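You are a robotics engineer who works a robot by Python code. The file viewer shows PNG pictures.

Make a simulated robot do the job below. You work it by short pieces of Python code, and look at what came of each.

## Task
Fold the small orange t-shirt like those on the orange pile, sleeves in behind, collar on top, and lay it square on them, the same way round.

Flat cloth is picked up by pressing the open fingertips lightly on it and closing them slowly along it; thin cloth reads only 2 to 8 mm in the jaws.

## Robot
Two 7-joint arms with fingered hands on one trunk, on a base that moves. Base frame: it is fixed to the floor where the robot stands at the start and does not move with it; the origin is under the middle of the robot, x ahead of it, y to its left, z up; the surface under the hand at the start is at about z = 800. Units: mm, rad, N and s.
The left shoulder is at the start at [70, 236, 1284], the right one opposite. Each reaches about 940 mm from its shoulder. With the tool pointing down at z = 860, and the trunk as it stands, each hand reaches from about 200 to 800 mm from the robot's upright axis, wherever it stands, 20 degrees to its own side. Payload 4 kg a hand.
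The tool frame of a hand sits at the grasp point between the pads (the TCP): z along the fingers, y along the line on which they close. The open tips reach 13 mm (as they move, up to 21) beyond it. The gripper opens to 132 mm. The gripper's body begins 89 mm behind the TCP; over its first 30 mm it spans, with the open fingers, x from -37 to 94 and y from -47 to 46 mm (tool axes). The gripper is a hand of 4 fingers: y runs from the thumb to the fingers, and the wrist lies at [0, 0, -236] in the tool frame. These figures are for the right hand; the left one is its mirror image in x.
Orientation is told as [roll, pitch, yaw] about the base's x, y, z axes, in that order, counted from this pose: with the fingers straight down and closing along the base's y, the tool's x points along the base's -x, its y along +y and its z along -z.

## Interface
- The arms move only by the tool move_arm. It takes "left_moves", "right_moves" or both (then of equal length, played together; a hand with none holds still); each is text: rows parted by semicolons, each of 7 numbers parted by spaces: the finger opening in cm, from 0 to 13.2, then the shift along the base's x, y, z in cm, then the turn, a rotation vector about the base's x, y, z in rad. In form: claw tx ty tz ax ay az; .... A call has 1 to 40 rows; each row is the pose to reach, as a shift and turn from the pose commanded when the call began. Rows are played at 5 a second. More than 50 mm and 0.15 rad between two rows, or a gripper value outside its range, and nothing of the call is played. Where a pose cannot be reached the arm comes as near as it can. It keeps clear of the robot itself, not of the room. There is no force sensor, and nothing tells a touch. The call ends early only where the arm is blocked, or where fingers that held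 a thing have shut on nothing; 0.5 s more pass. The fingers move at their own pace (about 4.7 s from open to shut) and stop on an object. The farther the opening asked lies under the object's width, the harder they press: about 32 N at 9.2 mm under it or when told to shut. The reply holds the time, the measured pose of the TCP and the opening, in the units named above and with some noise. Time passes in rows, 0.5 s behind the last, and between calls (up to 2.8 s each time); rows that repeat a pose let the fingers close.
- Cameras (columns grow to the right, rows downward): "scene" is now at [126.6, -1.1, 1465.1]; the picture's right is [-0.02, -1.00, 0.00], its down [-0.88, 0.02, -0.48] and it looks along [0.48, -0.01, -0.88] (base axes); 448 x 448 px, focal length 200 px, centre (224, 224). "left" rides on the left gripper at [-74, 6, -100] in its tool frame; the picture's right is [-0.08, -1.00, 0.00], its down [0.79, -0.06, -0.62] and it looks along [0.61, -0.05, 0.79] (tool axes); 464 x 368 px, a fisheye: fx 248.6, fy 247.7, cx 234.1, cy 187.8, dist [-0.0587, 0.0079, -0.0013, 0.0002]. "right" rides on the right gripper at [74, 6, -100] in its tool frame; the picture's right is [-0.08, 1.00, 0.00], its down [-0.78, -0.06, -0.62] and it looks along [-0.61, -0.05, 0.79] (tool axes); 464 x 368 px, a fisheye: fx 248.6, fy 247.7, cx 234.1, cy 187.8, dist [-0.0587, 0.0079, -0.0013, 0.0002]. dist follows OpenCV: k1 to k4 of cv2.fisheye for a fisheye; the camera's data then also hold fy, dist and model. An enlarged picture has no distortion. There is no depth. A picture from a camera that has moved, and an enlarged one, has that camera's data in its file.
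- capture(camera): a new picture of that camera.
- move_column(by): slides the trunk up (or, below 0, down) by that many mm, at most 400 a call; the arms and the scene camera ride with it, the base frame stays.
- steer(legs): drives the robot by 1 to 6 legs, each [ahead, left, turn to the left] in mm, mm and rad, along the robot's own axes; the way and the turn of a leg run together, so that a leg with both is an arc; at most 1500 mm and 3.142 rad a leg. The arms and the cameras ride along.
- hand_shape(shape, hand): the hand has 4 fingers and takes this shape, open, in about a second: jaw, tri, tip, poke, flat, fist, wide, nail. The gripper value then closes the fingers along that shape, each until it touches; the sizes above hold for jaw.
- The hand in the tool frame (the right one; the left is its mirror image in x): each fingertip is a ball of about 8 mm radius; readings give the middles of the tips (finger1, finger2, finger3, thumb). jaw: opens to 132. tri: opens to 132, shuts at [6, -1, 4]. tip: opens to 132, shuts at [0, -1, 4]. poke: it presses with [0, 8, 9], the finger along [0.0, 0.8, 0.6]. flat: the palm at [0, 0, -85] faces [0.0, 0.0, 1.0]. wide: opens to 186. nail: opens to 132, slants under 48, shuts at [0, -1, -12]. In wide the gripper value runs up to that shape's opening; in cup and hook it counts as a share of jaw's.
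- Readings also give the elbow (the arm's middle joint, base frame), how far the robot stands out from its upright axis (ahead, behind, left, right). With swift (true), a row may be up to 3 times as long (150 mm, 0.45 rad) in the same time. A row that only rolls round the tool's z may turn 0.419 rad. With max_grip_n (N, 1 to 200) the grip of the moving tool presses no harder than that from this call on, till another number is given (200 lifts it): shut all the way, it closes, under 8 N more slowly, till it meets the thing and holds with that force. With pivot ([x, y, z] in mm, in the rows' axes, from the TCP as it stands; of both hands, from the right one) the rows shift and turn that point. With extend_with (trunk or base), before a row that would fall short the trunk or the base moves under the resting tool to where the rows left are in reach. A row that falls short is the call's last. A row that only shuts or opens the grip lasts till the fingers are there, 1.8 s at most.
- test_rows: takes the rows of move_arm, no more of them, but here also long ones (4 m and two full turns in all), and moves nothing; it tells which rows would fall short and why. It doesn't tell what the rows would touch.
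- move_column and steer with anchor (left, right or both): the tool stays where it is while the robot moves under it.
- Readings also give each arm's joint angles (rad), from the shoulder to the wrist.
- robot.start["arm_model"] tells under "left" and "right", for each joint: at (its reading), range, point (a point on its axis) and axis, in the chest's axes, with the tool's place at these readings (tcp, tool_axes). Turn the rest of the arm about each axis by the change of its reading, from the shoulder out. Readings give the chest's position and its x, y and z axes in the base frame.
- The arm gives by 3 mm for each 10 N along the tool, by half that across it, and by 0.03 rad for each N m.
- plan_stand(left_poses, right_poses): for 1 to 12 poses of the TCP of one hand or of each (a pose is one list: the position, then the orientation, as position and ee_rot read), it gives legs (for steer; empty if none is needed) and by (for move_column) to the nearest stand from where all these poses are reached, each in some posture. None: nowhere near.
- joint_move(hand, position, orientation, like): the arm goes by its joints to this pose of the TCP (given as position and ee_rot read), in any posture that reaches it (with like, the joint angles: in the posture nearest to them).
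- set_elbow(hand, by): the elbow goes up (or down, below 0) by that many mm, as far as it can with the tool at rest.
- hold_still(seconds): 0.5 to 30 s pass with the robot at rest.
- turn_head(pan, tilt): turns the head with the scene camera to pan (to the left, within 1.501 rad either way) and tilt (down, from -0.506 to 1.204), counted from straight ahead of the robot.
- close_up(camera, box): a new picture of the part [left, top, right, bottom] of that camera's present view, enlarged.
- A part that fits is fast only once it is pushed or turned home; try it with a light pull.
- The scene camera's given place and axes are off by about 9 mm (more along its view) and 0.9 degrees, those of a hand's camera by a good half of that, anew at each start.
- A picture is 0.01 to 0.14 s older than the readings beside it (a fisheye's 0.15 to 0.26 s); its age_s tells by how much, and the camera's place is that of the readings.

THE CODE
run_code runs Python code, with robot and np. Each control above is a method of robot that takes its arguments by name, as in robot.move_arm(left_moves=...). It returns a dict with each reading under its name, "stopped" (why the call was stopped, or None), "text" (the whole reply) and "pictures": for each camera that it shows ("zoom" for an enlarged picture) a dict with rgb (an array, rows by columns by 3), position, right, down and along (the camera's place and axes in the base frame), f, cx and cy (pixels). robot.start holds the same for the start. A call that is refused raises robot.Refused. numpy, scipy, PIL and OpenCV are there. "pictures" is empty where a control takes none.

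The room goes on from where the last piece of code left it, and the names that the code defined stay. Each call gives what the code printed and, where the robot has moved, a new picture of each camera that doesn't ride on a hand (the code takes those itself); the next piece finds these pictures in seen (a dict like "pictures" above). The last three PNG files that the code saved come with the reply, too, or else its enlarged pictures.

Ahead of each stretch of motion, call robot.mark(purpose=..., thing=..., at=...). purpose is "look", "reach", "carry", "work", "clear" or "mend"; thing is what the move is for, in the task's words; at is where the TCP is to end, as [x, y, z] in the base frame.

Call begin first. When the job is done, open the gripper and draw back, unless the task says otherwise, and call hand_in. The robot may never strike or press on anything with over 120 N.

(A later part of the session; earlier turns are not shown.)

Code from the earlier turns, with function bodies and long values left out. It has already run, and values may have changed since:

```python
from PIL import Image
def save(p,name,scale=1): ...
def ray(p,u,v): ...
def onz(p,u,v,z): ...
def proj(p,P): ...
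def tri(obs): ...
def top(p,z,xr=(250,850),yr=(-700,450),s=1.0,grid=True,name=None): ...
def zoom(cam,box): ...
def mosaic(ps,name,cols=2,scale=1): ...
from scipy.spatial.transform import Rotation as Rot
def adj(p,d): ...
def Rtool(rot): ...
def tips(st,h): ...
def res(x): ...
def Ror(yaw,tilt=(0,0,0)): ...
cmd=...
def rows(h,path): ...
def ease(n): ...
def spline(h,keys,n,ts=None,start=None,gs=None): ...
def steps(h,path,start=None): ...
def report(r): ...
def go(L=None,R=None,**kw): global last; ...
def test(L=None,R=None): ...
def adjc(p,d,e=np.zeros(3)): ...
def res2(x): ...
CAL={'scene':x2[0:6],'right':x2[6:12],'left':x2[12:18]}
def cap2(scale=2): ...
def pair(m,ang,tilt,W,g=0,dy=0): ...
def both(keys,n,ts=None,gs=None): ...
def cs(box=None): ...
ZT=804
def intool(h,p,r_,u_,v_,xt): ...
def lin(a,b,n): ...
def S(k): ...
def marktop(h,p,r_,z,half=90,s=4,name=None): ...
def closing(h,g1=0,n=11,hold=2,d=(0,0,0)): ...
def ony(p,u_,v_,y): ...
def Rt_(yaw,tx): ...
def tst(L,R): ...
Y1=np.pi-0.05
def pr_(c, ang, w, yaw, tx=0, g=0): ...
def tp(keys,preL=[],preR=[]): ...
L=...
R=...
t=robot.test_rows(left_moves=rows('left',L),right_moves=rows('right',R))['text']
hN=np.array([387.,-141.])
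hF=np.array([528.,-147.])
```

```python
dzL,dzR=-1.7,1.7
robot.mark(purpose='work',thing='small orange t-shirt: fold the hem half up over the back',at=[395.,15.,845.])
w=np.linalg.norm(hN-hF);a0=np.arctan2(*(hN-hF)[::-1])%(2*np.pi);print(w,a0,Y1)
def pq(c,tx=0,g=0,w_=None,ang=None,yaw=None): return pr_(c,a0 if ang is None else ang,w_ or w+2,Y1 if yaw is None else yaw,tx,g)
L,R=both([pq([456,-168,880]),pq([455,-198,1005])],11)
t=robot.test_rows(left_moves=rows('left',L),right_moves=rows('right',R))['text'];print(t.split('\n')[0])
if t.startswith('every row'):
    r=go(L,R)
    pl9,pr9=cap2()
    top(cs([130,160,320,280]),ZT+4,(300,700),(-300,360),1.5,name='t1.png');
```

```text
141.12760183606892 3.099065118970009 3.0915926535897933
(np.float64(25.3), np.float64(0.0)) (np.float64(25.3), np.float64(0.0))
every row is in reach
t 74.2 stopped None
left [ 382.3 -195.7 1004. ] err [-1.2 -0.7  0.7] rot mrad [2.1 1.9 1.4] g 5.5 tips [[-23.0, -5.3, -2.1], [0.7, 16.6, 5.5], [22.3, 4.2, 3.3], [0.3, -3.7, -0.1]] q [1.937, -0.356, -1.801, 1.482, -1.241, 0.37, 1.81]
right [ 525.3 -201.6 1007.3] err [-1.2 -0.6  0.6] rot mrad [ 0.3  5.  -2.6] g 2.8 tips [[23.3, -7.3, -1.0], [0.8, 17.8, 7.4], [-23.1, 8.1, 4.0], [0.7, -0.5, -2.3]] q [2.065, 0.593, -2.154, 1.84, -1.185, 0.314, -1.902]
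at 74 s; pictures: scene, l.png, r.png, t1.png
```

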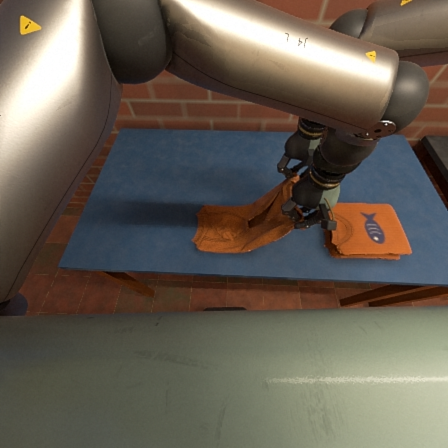

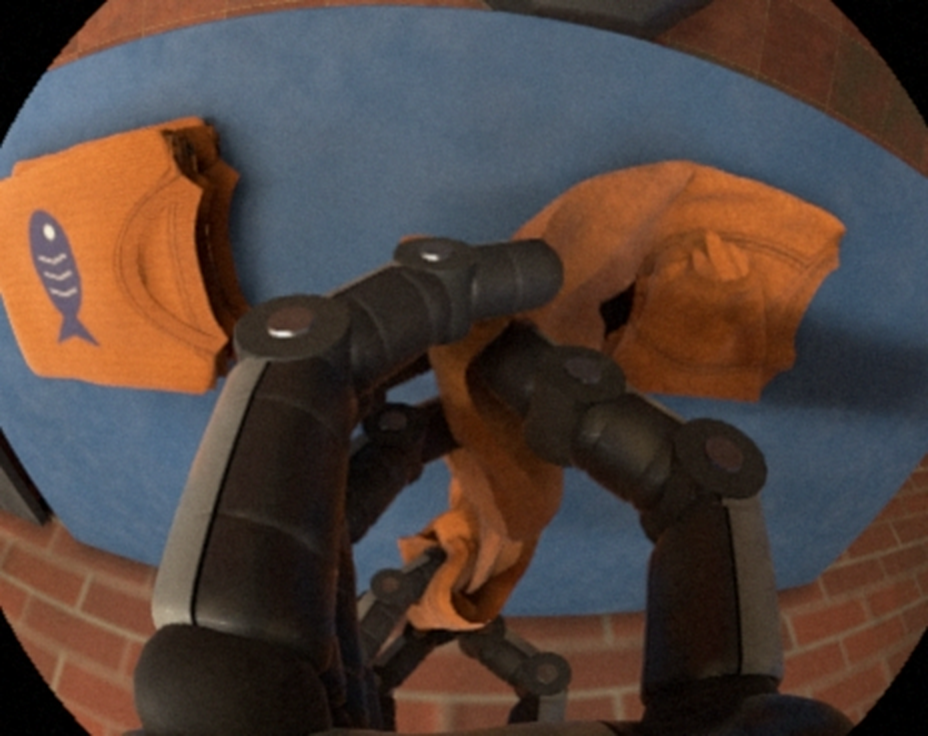

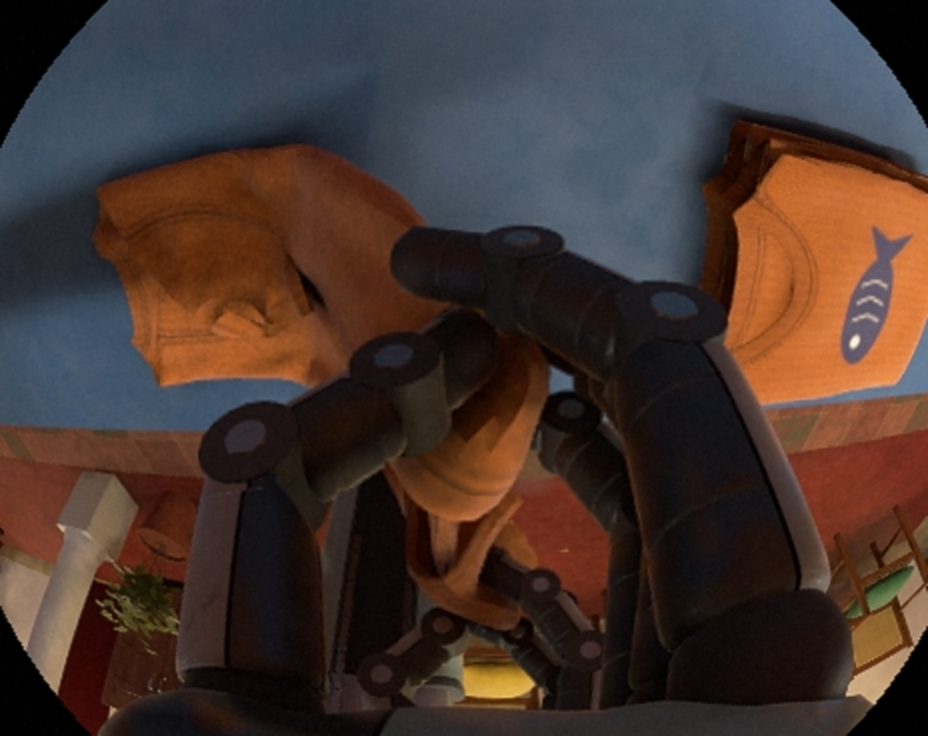

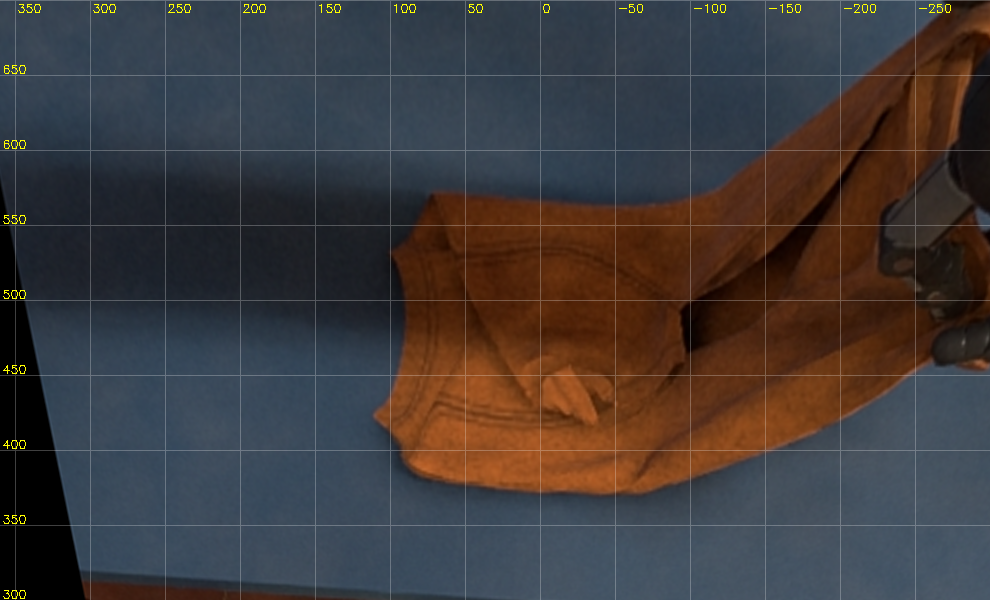

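```python
a1=np.pi-0.07
L,R=both([pq([459,-120,978],-0.08),pq([465,-48,920],-0.18,ang=a1),pq([469,2,848],-0.27,ang=a1)],15)
t=robot.test_rows(left_moves=rows('left',L),right_moves=rows('right',R))['text'];print(t.split('\n')[0])
if t.startswith('every row'):
    r=go(L,R)
    pl9,pr9=cap2()
    top(cs([170,170,300,280]),ZT+10,(320,640),(-220,180),2.2,name='t1.png');
```

```text
(np.float64(25.6), np.float64(0.026)) (np.float64(24.6), np.float64(0.026))
every row is in reach
t 78.6 stopped None
left [396.4   6.8 846.8] err [-1.2 -0.2  0.5] rot mrad [ 0.9  4.3 -1.4] g 5.1 tips [[-23.0, -5.3, -2.1], [0.7, 16.6, 5.5], [23.1, 5.5, 2.1], [-0.5, -3.8, -1.6]] q [1.602, 0.387, -2.073, 2.023, -0.838, -0.176, 1.485]
right [539.6  -3.2 850.6] err [-0.8 -0.2  0.9] rot mrad [ 0.6 -0.7  1.6] g 1.2 tips [[23.1, -7.6, -2.5], [-0.3, 18.4, 8.6], [-23.1, 8.6, 5.0], [0.7, -0.5, -2.3]] q [1.66, -0.222, -2.238, 1.157, -1.234, 0.291, -1.721]
at 79 s; pictures: scene, l.png, r.png, t1.png
```

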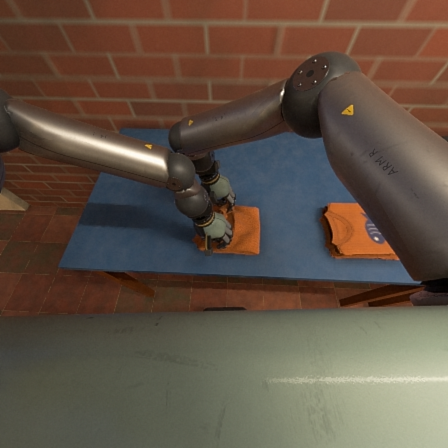

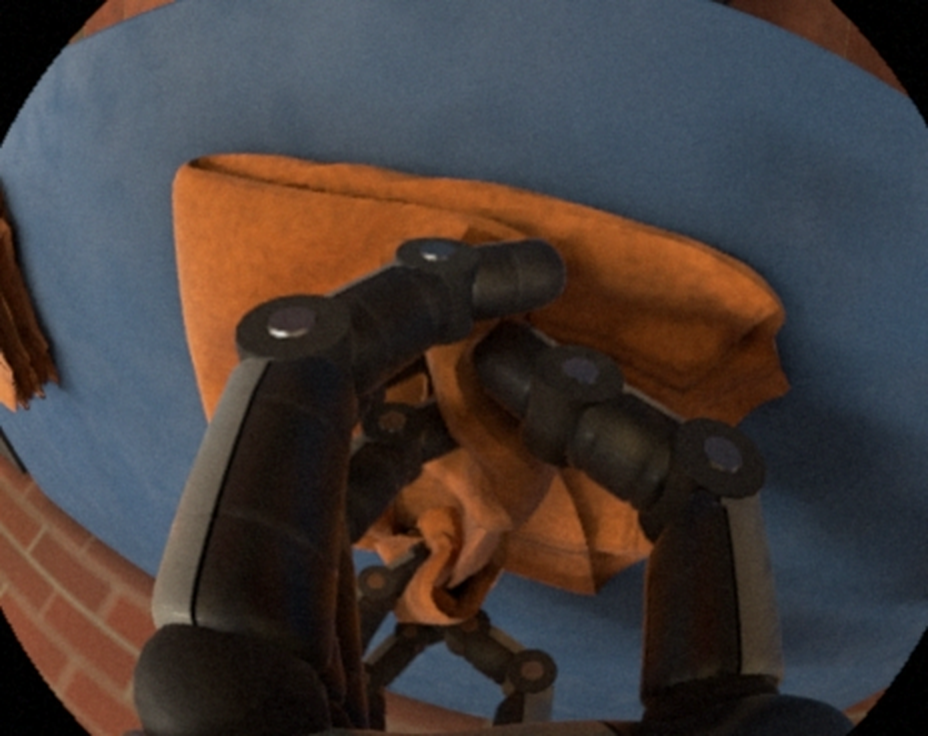

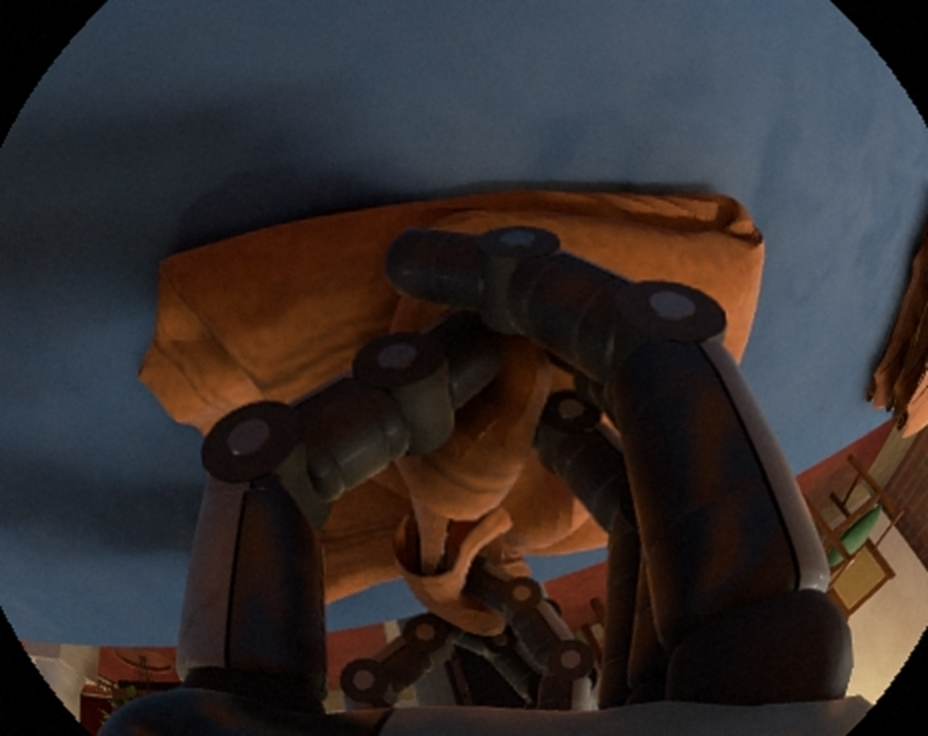

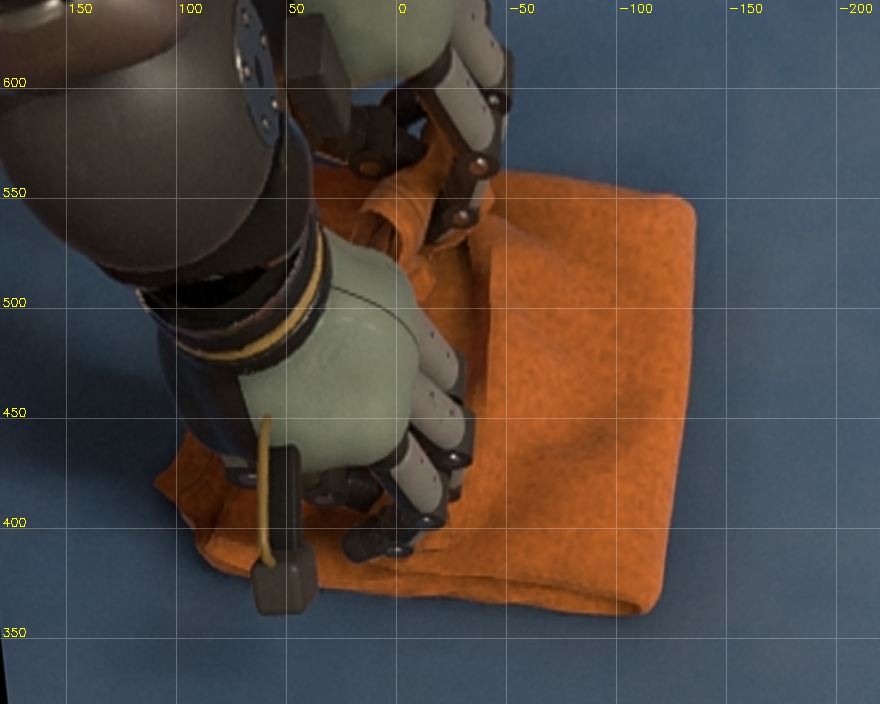

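```python
robot.mark(purpose='clear',thing='small orange t-shirt, hem',at=[392.,-70.,905.])
k0=pq([469,14,843],-0.27,48,ang=a1)
c_=lambda h:(cmd[h]['p'],cmd[h]['R'],cmd[h]['g'])
L=lin(c_('left'),k0[0],9);R=lin(c_('right'),k0[1],9)
a2_=np.pi-0.085
ks=[pq([469,20,880],-0.22,48,ang=a1),pq([463,-75,905],0.05,48,ang=a2_,yaw=a2_)]
L+=spline('left',[k[0] for k in ks],9,[0,0.35,1],start=S(L[-1]));R+=spline('right',[k[1] for k in ks],9,[0,0.35,1],start=S(R[-1]))
print(steps('left',L),steps('right',R))
t=robot.test_rows(left_moves=rows('left',L),right_moves=rows('right',R))['text'];print(t.split('\n')[0])
if t.startswith('every row'):
    r=go(L,R)
    pl10,pr10=cap2()
    top(cs([170,170,300,280]),ZT+10,(320,640),(-220,180),2.2,name='t1.png');
```

```text
(np.float64(24.9), np.float64(0.065)) (np.float64(25.4), np.float64(0.065))
every row is in reach
t 83.6 stopped None
left [391.3 -68.5 904.1] err [-0.4  0.4  0.8] rot mrad [-0.9 -1.2  1.3] g 46.9 tips [[-23.0, 31.8, 6.5], [0.7, 31.9, 4.2], [22.9, 31.9, 4.9], [0.2, -34.2, 3.9]] q [1.827, -0.122, -2.033, 1.798, -1.086, 0.155, 1.808]
right [533.  -81.3 907.6] err [-1.3 -0.2  0.9] rot mrad [-2.8 -0.   3.3] g 47.6 tips [[22.9, 31.9, 4.6], [-0.4, 31.4, 4.7], [-23.4, 31.0, 4.7], [0.2, -33.8, 4.3]] q [1.803, 0.323, -2.107, 1.669, -1.045, 0.182, -1.724]
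at 84 s; pictures: scene, l.png, r.png, t1.png
```

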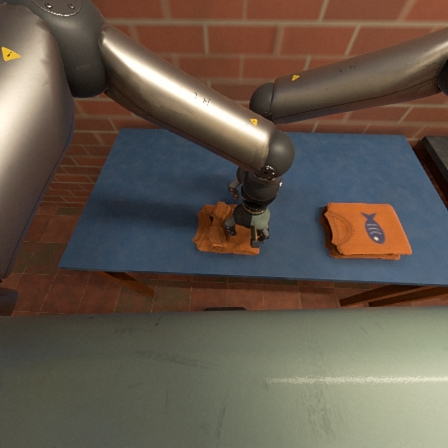

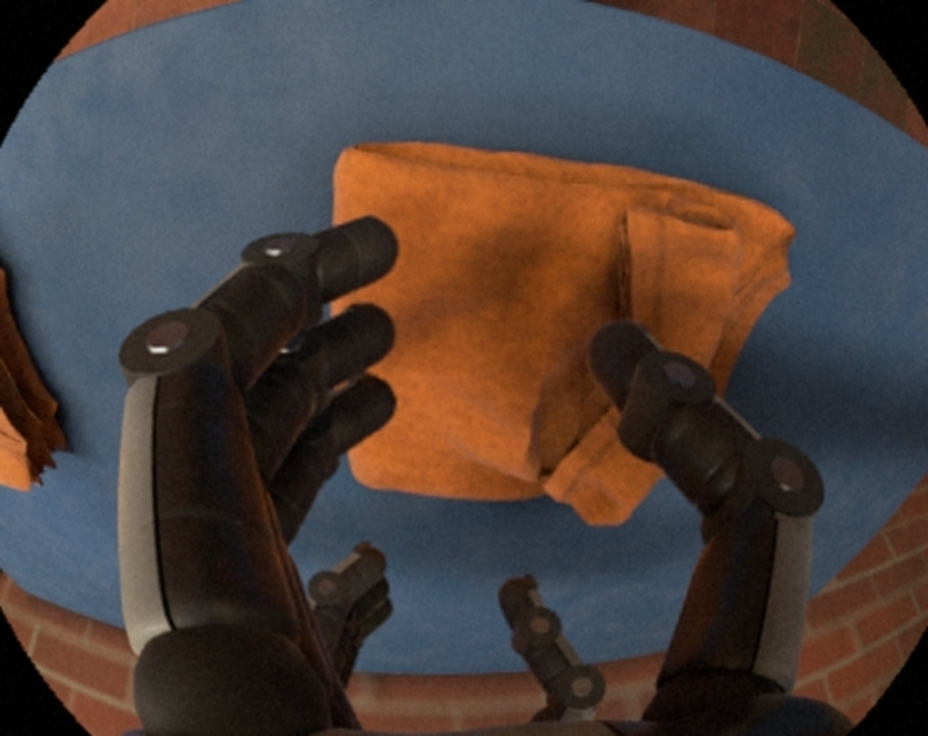

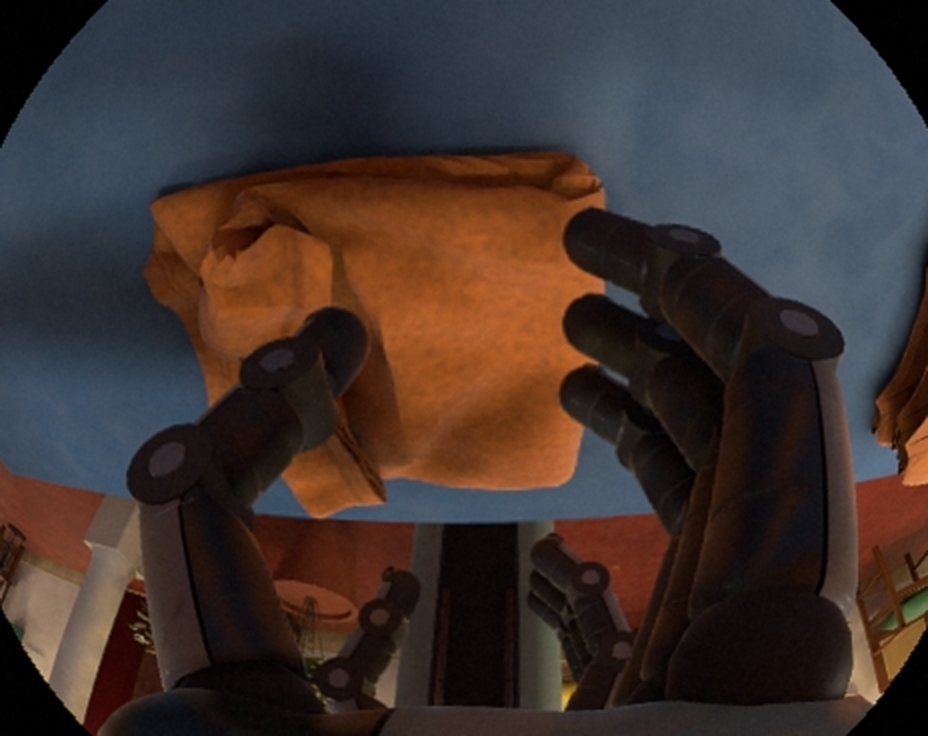

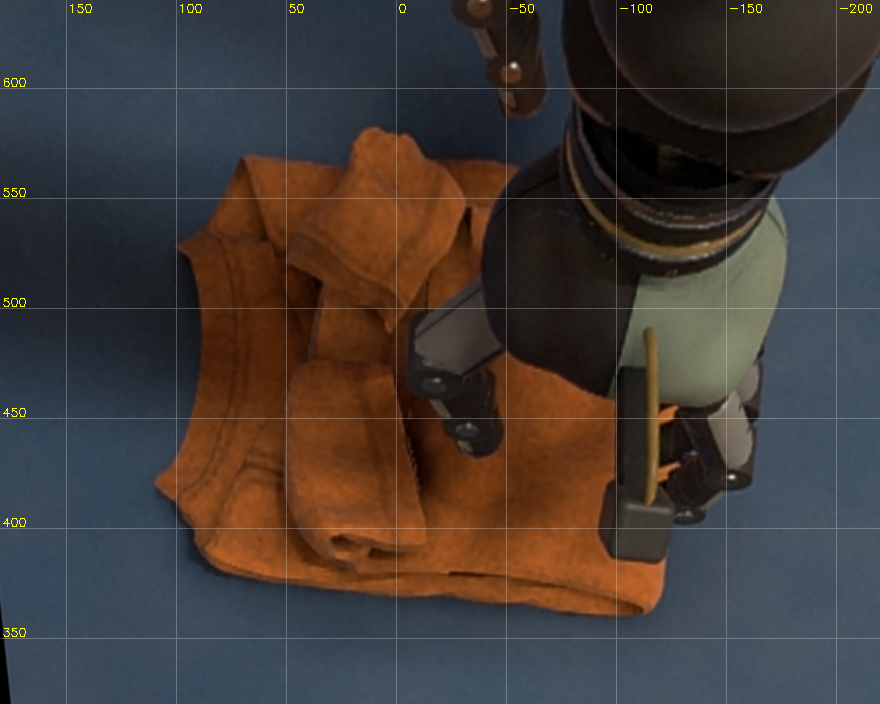

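```python
print({h:(cmd[h]['p'],cmd[h]['g']) for h in cmd})
ia=top(adjc(pl10,CAL['left']),812,(330,610),(-170,130),1.8); ib=top(adjc(pr10,CAL['right']),815,(330,610),(-170,130),1.8)
Image.fromarray(np.hstack([ia,ib])).save('t1.png')
save(zoom('right',[60,50,320,270]),'a.png',2);save(zoom('left',[150,50,410,280]),'b.png',2)
```

```text
{'left': (array([391.7, -68.9, 903.3]), np.float64(48.0)), 'right': (array([534.3, -81.1, 906.7]), np.float64(48.0))}
at 84 s; pictures: t1.png, a.png, b.png
```

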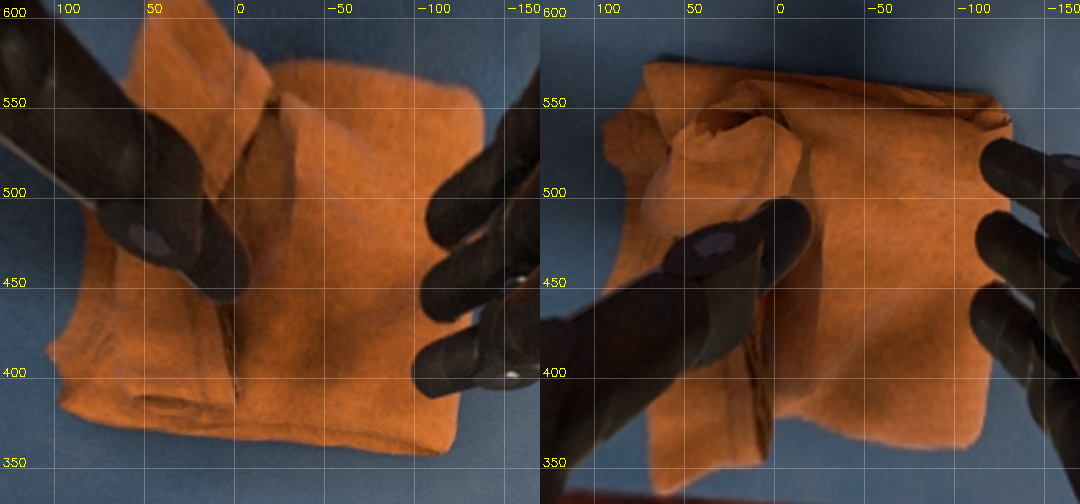

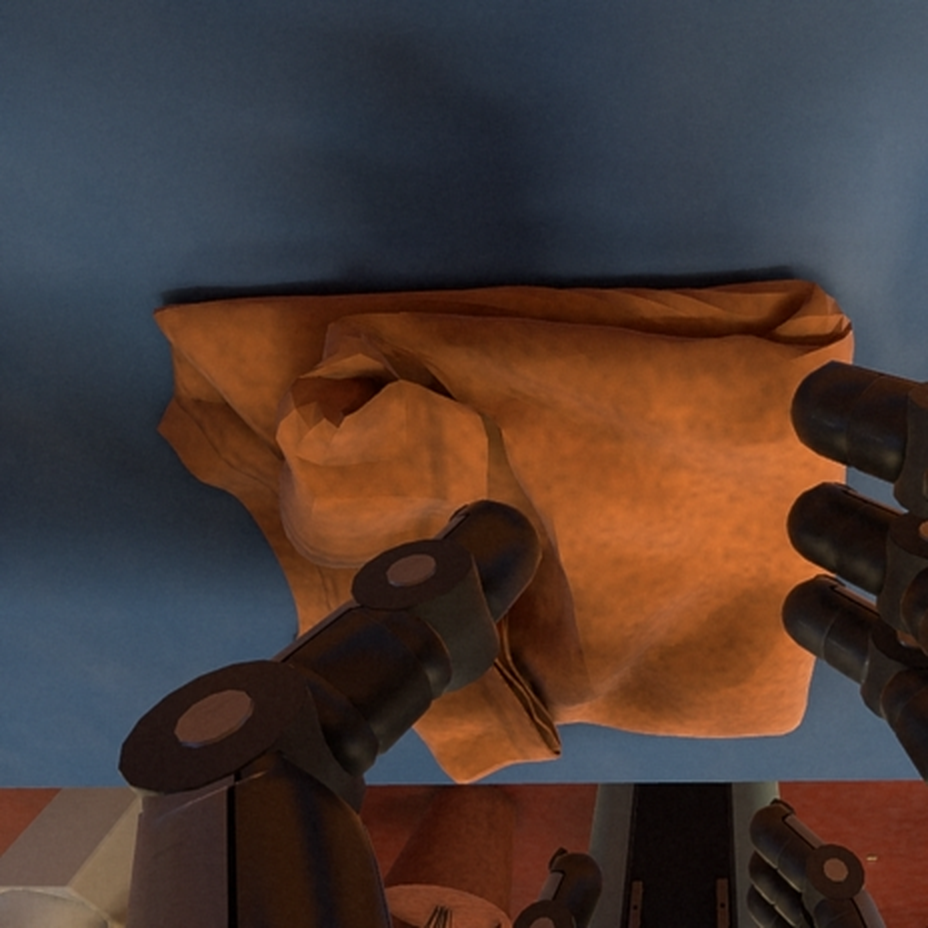

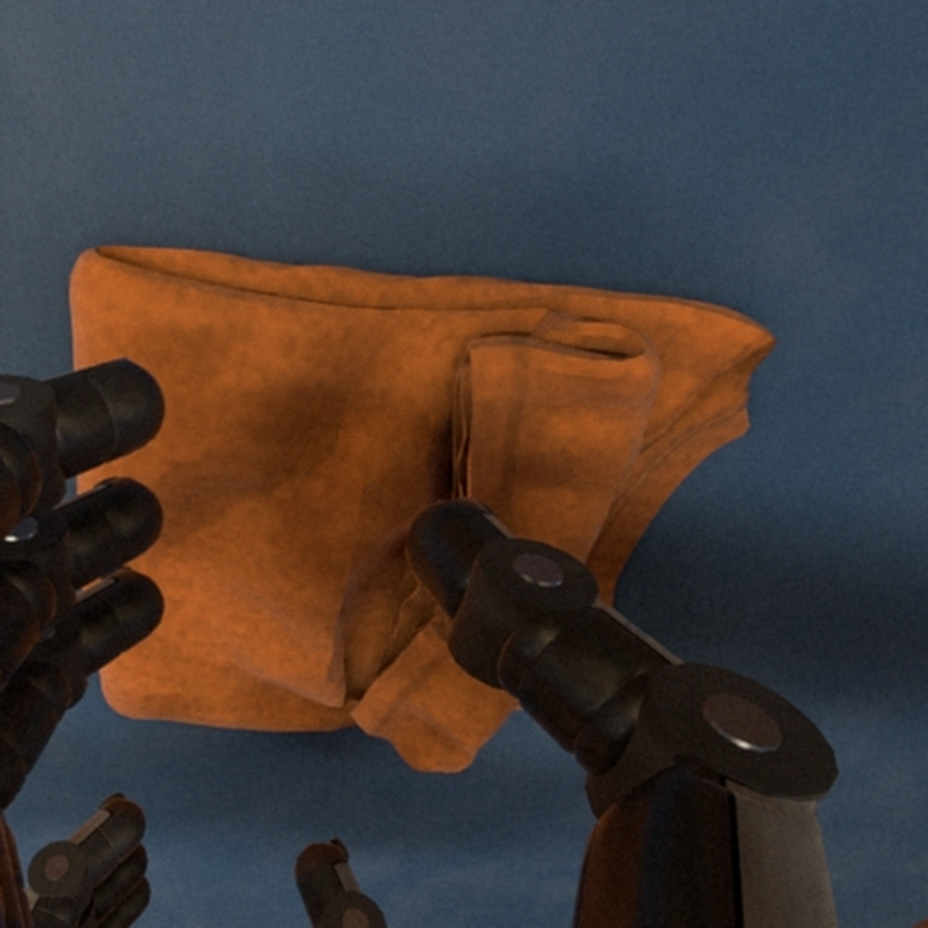

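```python
robot.mark(purpose='reach',thing='folded orange t-shirt, fold end',at=[386.,-103.,813.])
Rg=Rot.from_euler('z',-0.085)*Rot.from_rotvec([0.13,0,0])*Rot.from_euler('z',np.pi)
fN=np.array([386.,-103.]);fF=np.array([528.,-114.5])
L=spline('left',[(np.r_[fN+[1,1],850],Rg,48),(np.r_[fN,812.5],Rg,48)],10,[0,0.55,1])
R=spline('right',[(np.r_[fF+[1,1],854],Rg,48),(np.r_[fF,816],Rg,48)],10,[0,0.55,1])
print(steps('left',L),steps('right',R))
t=robot.test_rows(left_moves=rows('left',L),right_moves=rows('right',R))['text'];print(t.split('\n')[0])
if t.startswith('every row'):
    r=go(L,R)
    pl11,pr11=cap2()
```

```text
(np.float64(14.7), np.float64(0.02)) (np.float64(14.5), np.float64(0.02))
every row is in reach
t 86.1 stopped None
left [ 385.1 -103.5  815.9] err [-0.9 -0.5  3.4] rot mrad [-1.8  2.2  1.4] g 47.1 tips [[-22.7, 31.4, 4.6], [-0.2, 31.1, 4.2], [22.3, 30.8, 5.3], [0.2, -34.2, 3.9]] q [1.567, -0.311, -2.096, 1.475, -1.173, 0.061, 1.707]
right [ 527.2 -114.5  819. ] err [-0.8  0.   3. ] rot mrad [ 0.7 -3.1  3.4] g 48.1 tips [[22.8, 31.7, 4.9], [-0.4, 31.4, 4.7], [-23.4, 31.0, 4.7], [0.2, -33.8, 4.3]] q [1.634, 0.429, -2.182, 1.632, -0.859, 0.056, -1.862]
at 86 s; pictures: scene, l.png, r.png
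```

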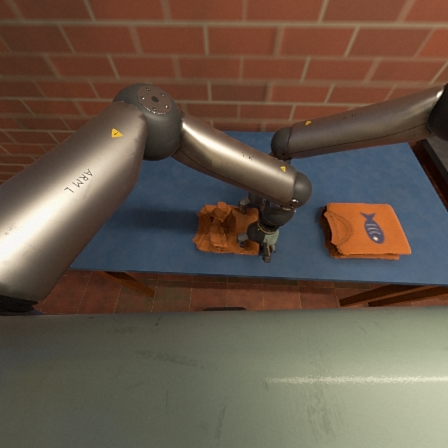

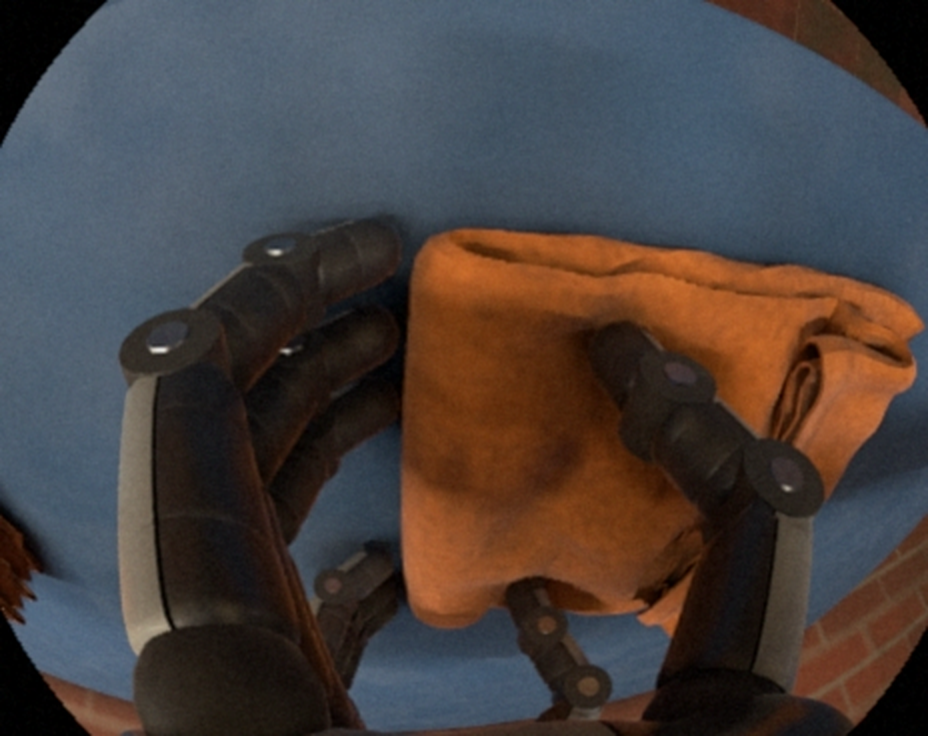

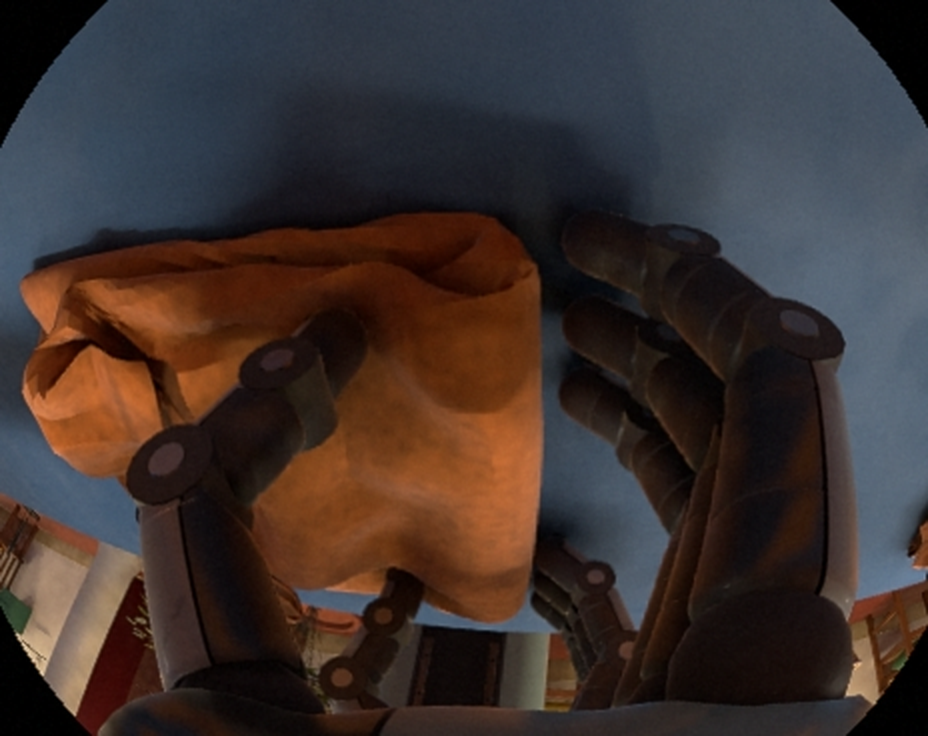

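```python
d=(1.5,18,0)
r=go(closing('left',n=12,hold=3,d=d),closing('right',n=12,hold=3,d=d))
pl12,pr12=cap2()
save(cs([185,180,285,280]),'z.png',2)
```

```text
t 89.3 stopped None
left [386.3 -85.7 814.7] err [-1.2 -0.7  2.2] rot mrad [-0.8  2.1 -0.6] g 10.8 tips [[-23.2, 2.7, 0.1], [0.3, 16.6, 4.9], [22.9, 9.9, 3.4], [0.4, -4.5, -0.6]] q [1.573, -0.264, -2.1, 1.531, -1.169, 0.038, 1.71]
right [527.6 -96.8 818.6] err [-1.9 -0.3  2.6] rot mrad [ 1.  -0.1  3.4] g 12.0 tips [[22.6, 3.3, 0.9], [-0.3, 17.3, 4.8], [-23.1, 7.5, 3.2], [-0.2, -6.9, -0.4]] q [1.623, 0.387, -2.166, 1.613, -0.867, 0.058, -1.838]
at 90 s; pictures: scene, l.png, r.png, z.png
```

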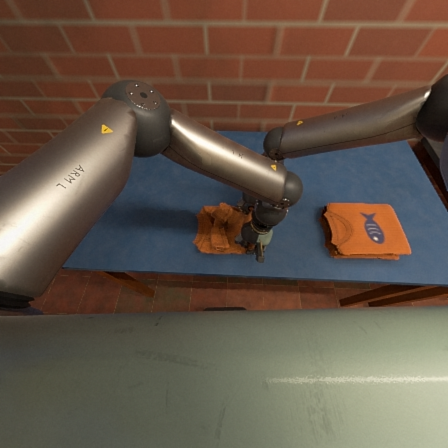

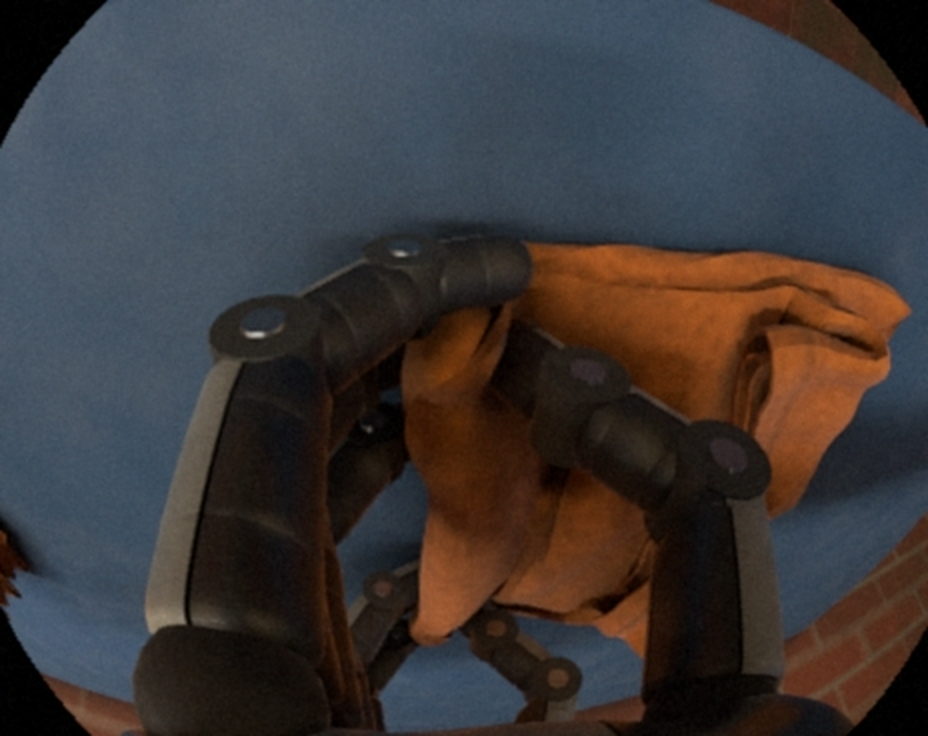

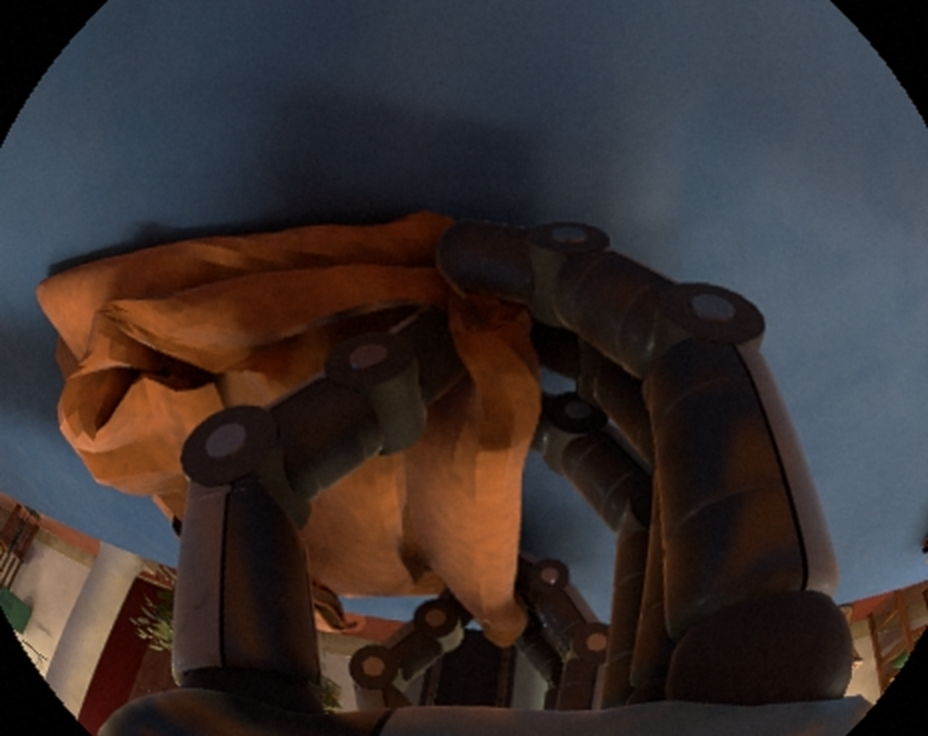

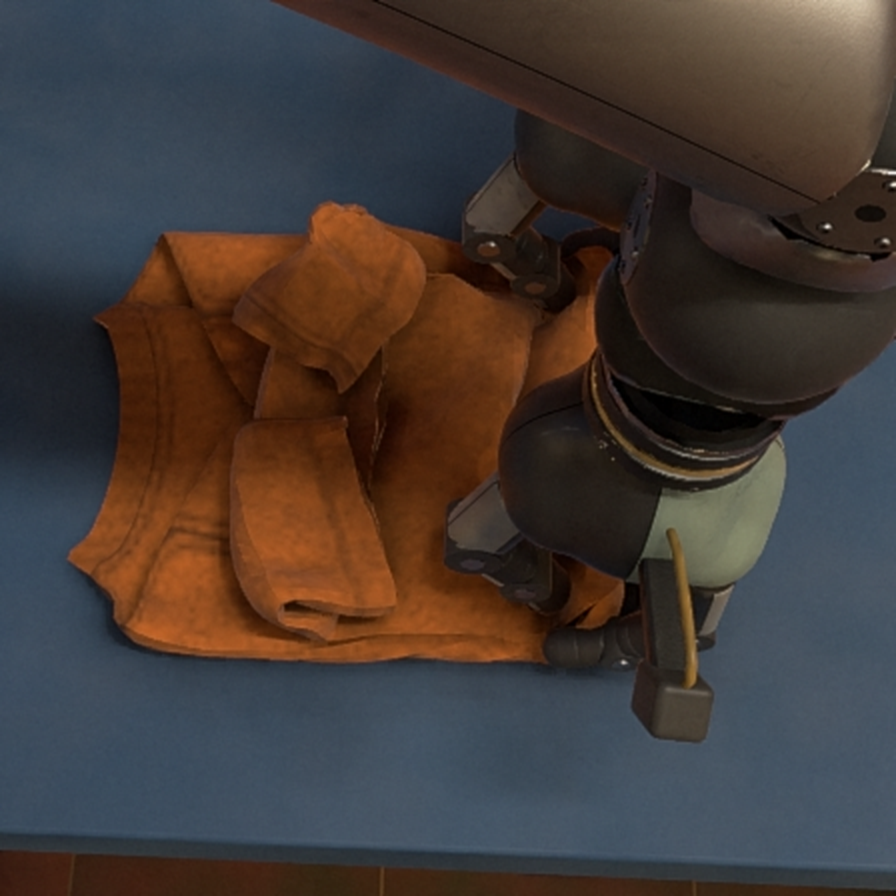

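```python
robot.mark(purpose='carry',thing='folded orange t-shirt to the orange pile',at=[500.,-565.,885.])
w=np.linalg.norm(fN-fF);aF=np.arctan2(*(fN-fF)[::-1])%(2*np.pi);print(w,aF)
def pk(c,ang,tilt=0,g=0,w_=None,dyaw=0):
    # tilt: about the line between the hands, positive leans the wrists to the finger side
    d=np.array([np.cos(ang),np.sin(ang),0]);R=Rot.from_rotvec(-tilt*d)*Rot.from_euler('z',ang+dyaw);c=np.array(c,float);ww=w_ or w+1
    return (c+d*ww/2+[0,0,dzL],R,g),(c-d*ww/2+[0,0,dzR],R,g)
print((pk([0,0,0],aF,0.13)[0][1]*Rg.inv()).magnitude())
L,R=both([pk([459,-85,880],aF,0.1),pk([462,-50,990],aF,0.03),pk([464,-25,1105],aF-0.1,0)],15)
t=robot.test_rows(left_moves=rows('left',L),right_moves=rows('right',R))['text'];print(t.split('\n')[0])
if t.startswith('every row'):
    r=go(L,R)
    pl13,pr13=cap2()
    save(cs([170,140,310,280]),'z.png',2)
```

```text
142.46490795982007 3.060783099201228
0.0041904456114348005
(np.float64(28.2), np.float64(0.023)) (np.float64(28.1), np.float64(0.023))
every row is in reach
t 93.7 stopped None
left [ 392.6  -11.  1104.8] err [-0.8  1.1  1.5] rot mrad [-5.6 -3.   2.2] g 8.1 tips [[-23.2, -0.8, -1.0], [-0.1, 18.3, 6.2], [22.9, 9.9, 3.4], [-0.5, -4.0, -1.2]] q [2.182, 0.201, -1.765, 2.033, -1.227, 0.497, 1.684]
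right [ 532.3  -36.1 1108.5] err [-2.3  1.8  1.8] rot mrad [-1.1  5.3  2.2] g 8.3 tips [[22.9, -3.5, -1.1], [0.2, 18.4, 5.8], [-23.1, 7.5, 3.2], [0.2, -5.3, -0.9]] q [2.182, 0.192, -2.014, 1.611, -1.236, 0.586, -1.58]
at 95 s; pictures: scene, l.png, r.png, z.png
```

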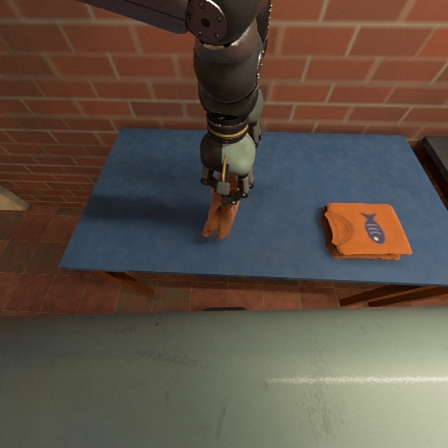

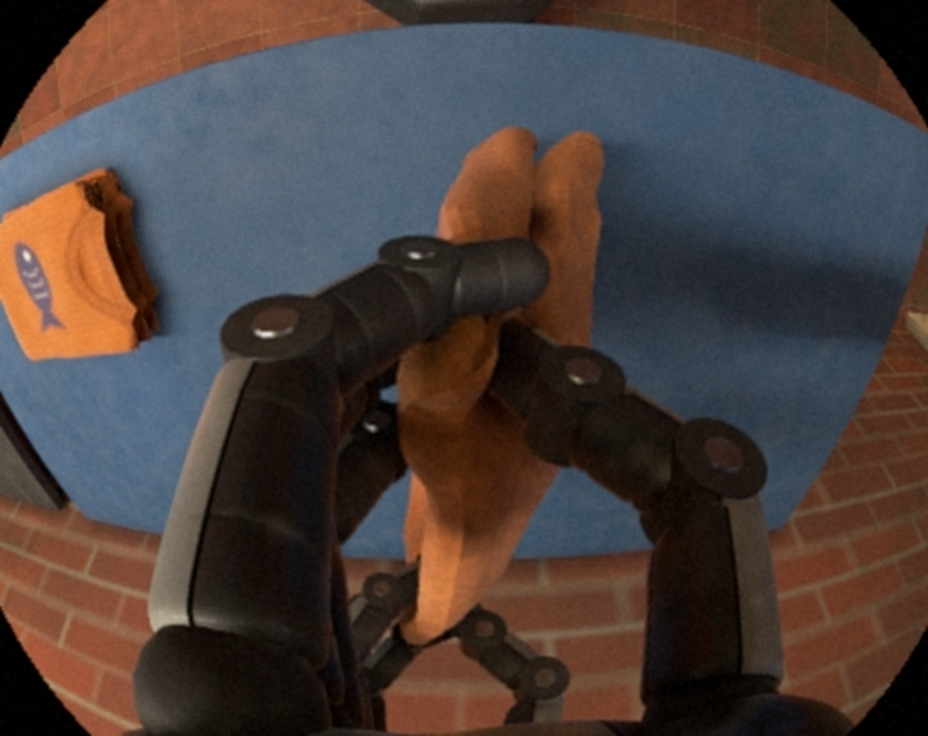

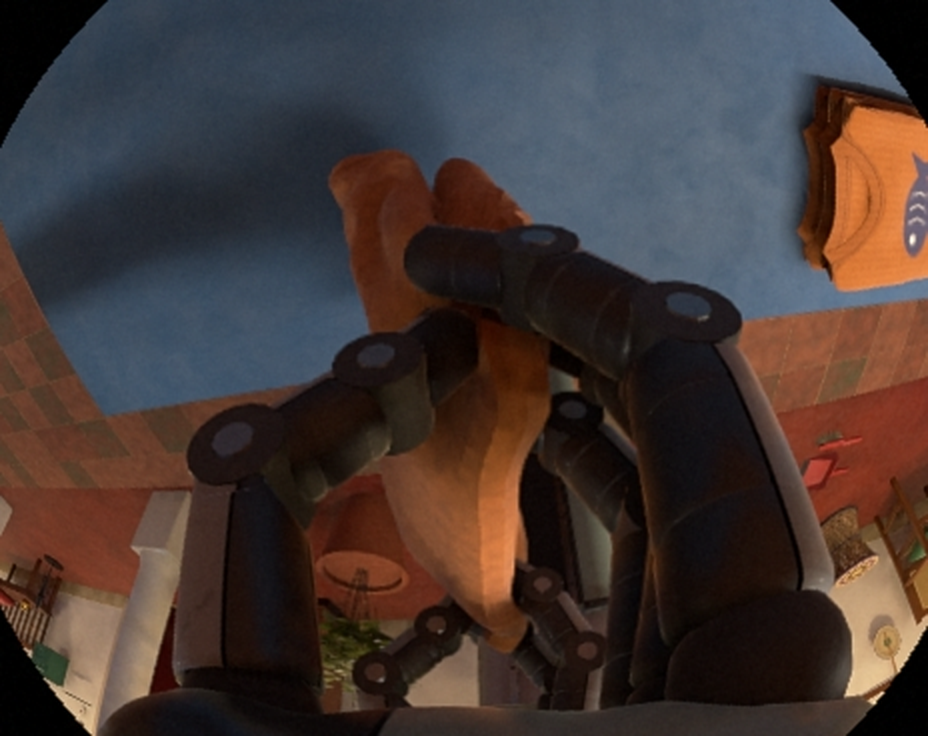

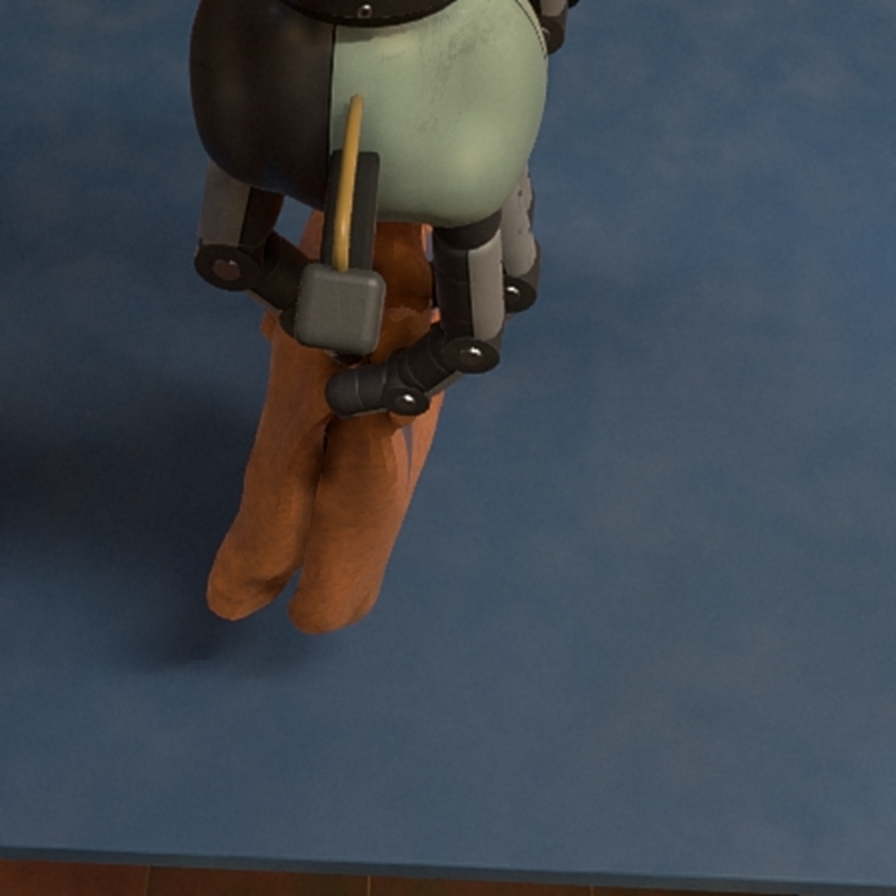

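```python
def turn(c0,c1,an0,an1,t0,t1,n,e=None):
    e=ease(n) if e is None else e
    K=[pk(np.array(c0)+(np.array(c1)-np.array(c0))*s,an0+(an1-an0)*s,t0+(t1-t0)*s) for s in e]
    L=[k[0] for k in K];R=[k[1] for k in K];print(steps('left',L),steps('right',R));return L,R
L,R=turn([464,-25,1105],[450,40,1115],aF-0.1,1.5,0,0,14)
L2,R2=[],[]
for s in np.linspace(0,1,8)[1:]:
    k=pk(np.array([450,40,1115])+s*np.array([-12,130,0]),1.5-1.548*s,-0.25*s);L2.append(k[0]);R2.append(k[1])
for c,tl_ in [([434,90,1030],-0.28),([431,10,950],-0.3),([429,-45,885],-0.3)]:
    k=pk(c,-0.048,tl_);L2.append(k[0]);R2.append(k[1])
tst(L+L2,R+R2)
t=robot.test_rows(left_moves=rows('left',L),right_moves=rows('right',R))['text'];print(t.split('\n')[0])
if t.startswith('every row'):
    r=go(L,R)
    pl13,pr13=cap2()
    save(cs([140,130,290,280]),'z.png',2)
```

```text
(np.float64(14.9), np.float64(0.145)) (np.float64(10.6), np.float64(0.145))
every row is in reach
every row is in reach
t 98.3 stopped None
left [ 453.7  110.7 1115.2] err [-1.4 -0.9  1.9] rot mrad [-4.7  4.3 -1. ] g 7.4 tips [[-23.0, -4.0, -1.0], [0.5, 19.3, 5.4], [22.9, 9.9, 3.4], [-0.2, -3.1, -1.4]] q [2.325, 0.461, -2.039, 2.04, -1.171, 0.55, -0.11]
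right [ 444.7  -28.1 1119. ] err [-0.2  3.5  2.3] rot mrad [ 4.8 -3.3  5. ] g 4.6 tips [[23.7, -4.8, -1.3], [-0.1, 18.9, 6.3], [-23.2, 7.6, 4.0], [0.2, -1.6, -1.2]] q [2.262, 0.274, -1.913, 1.948, -1.185, 0.557, 0.166]
at 99 s; pictures: scene, l.png, r.png, z.png
```

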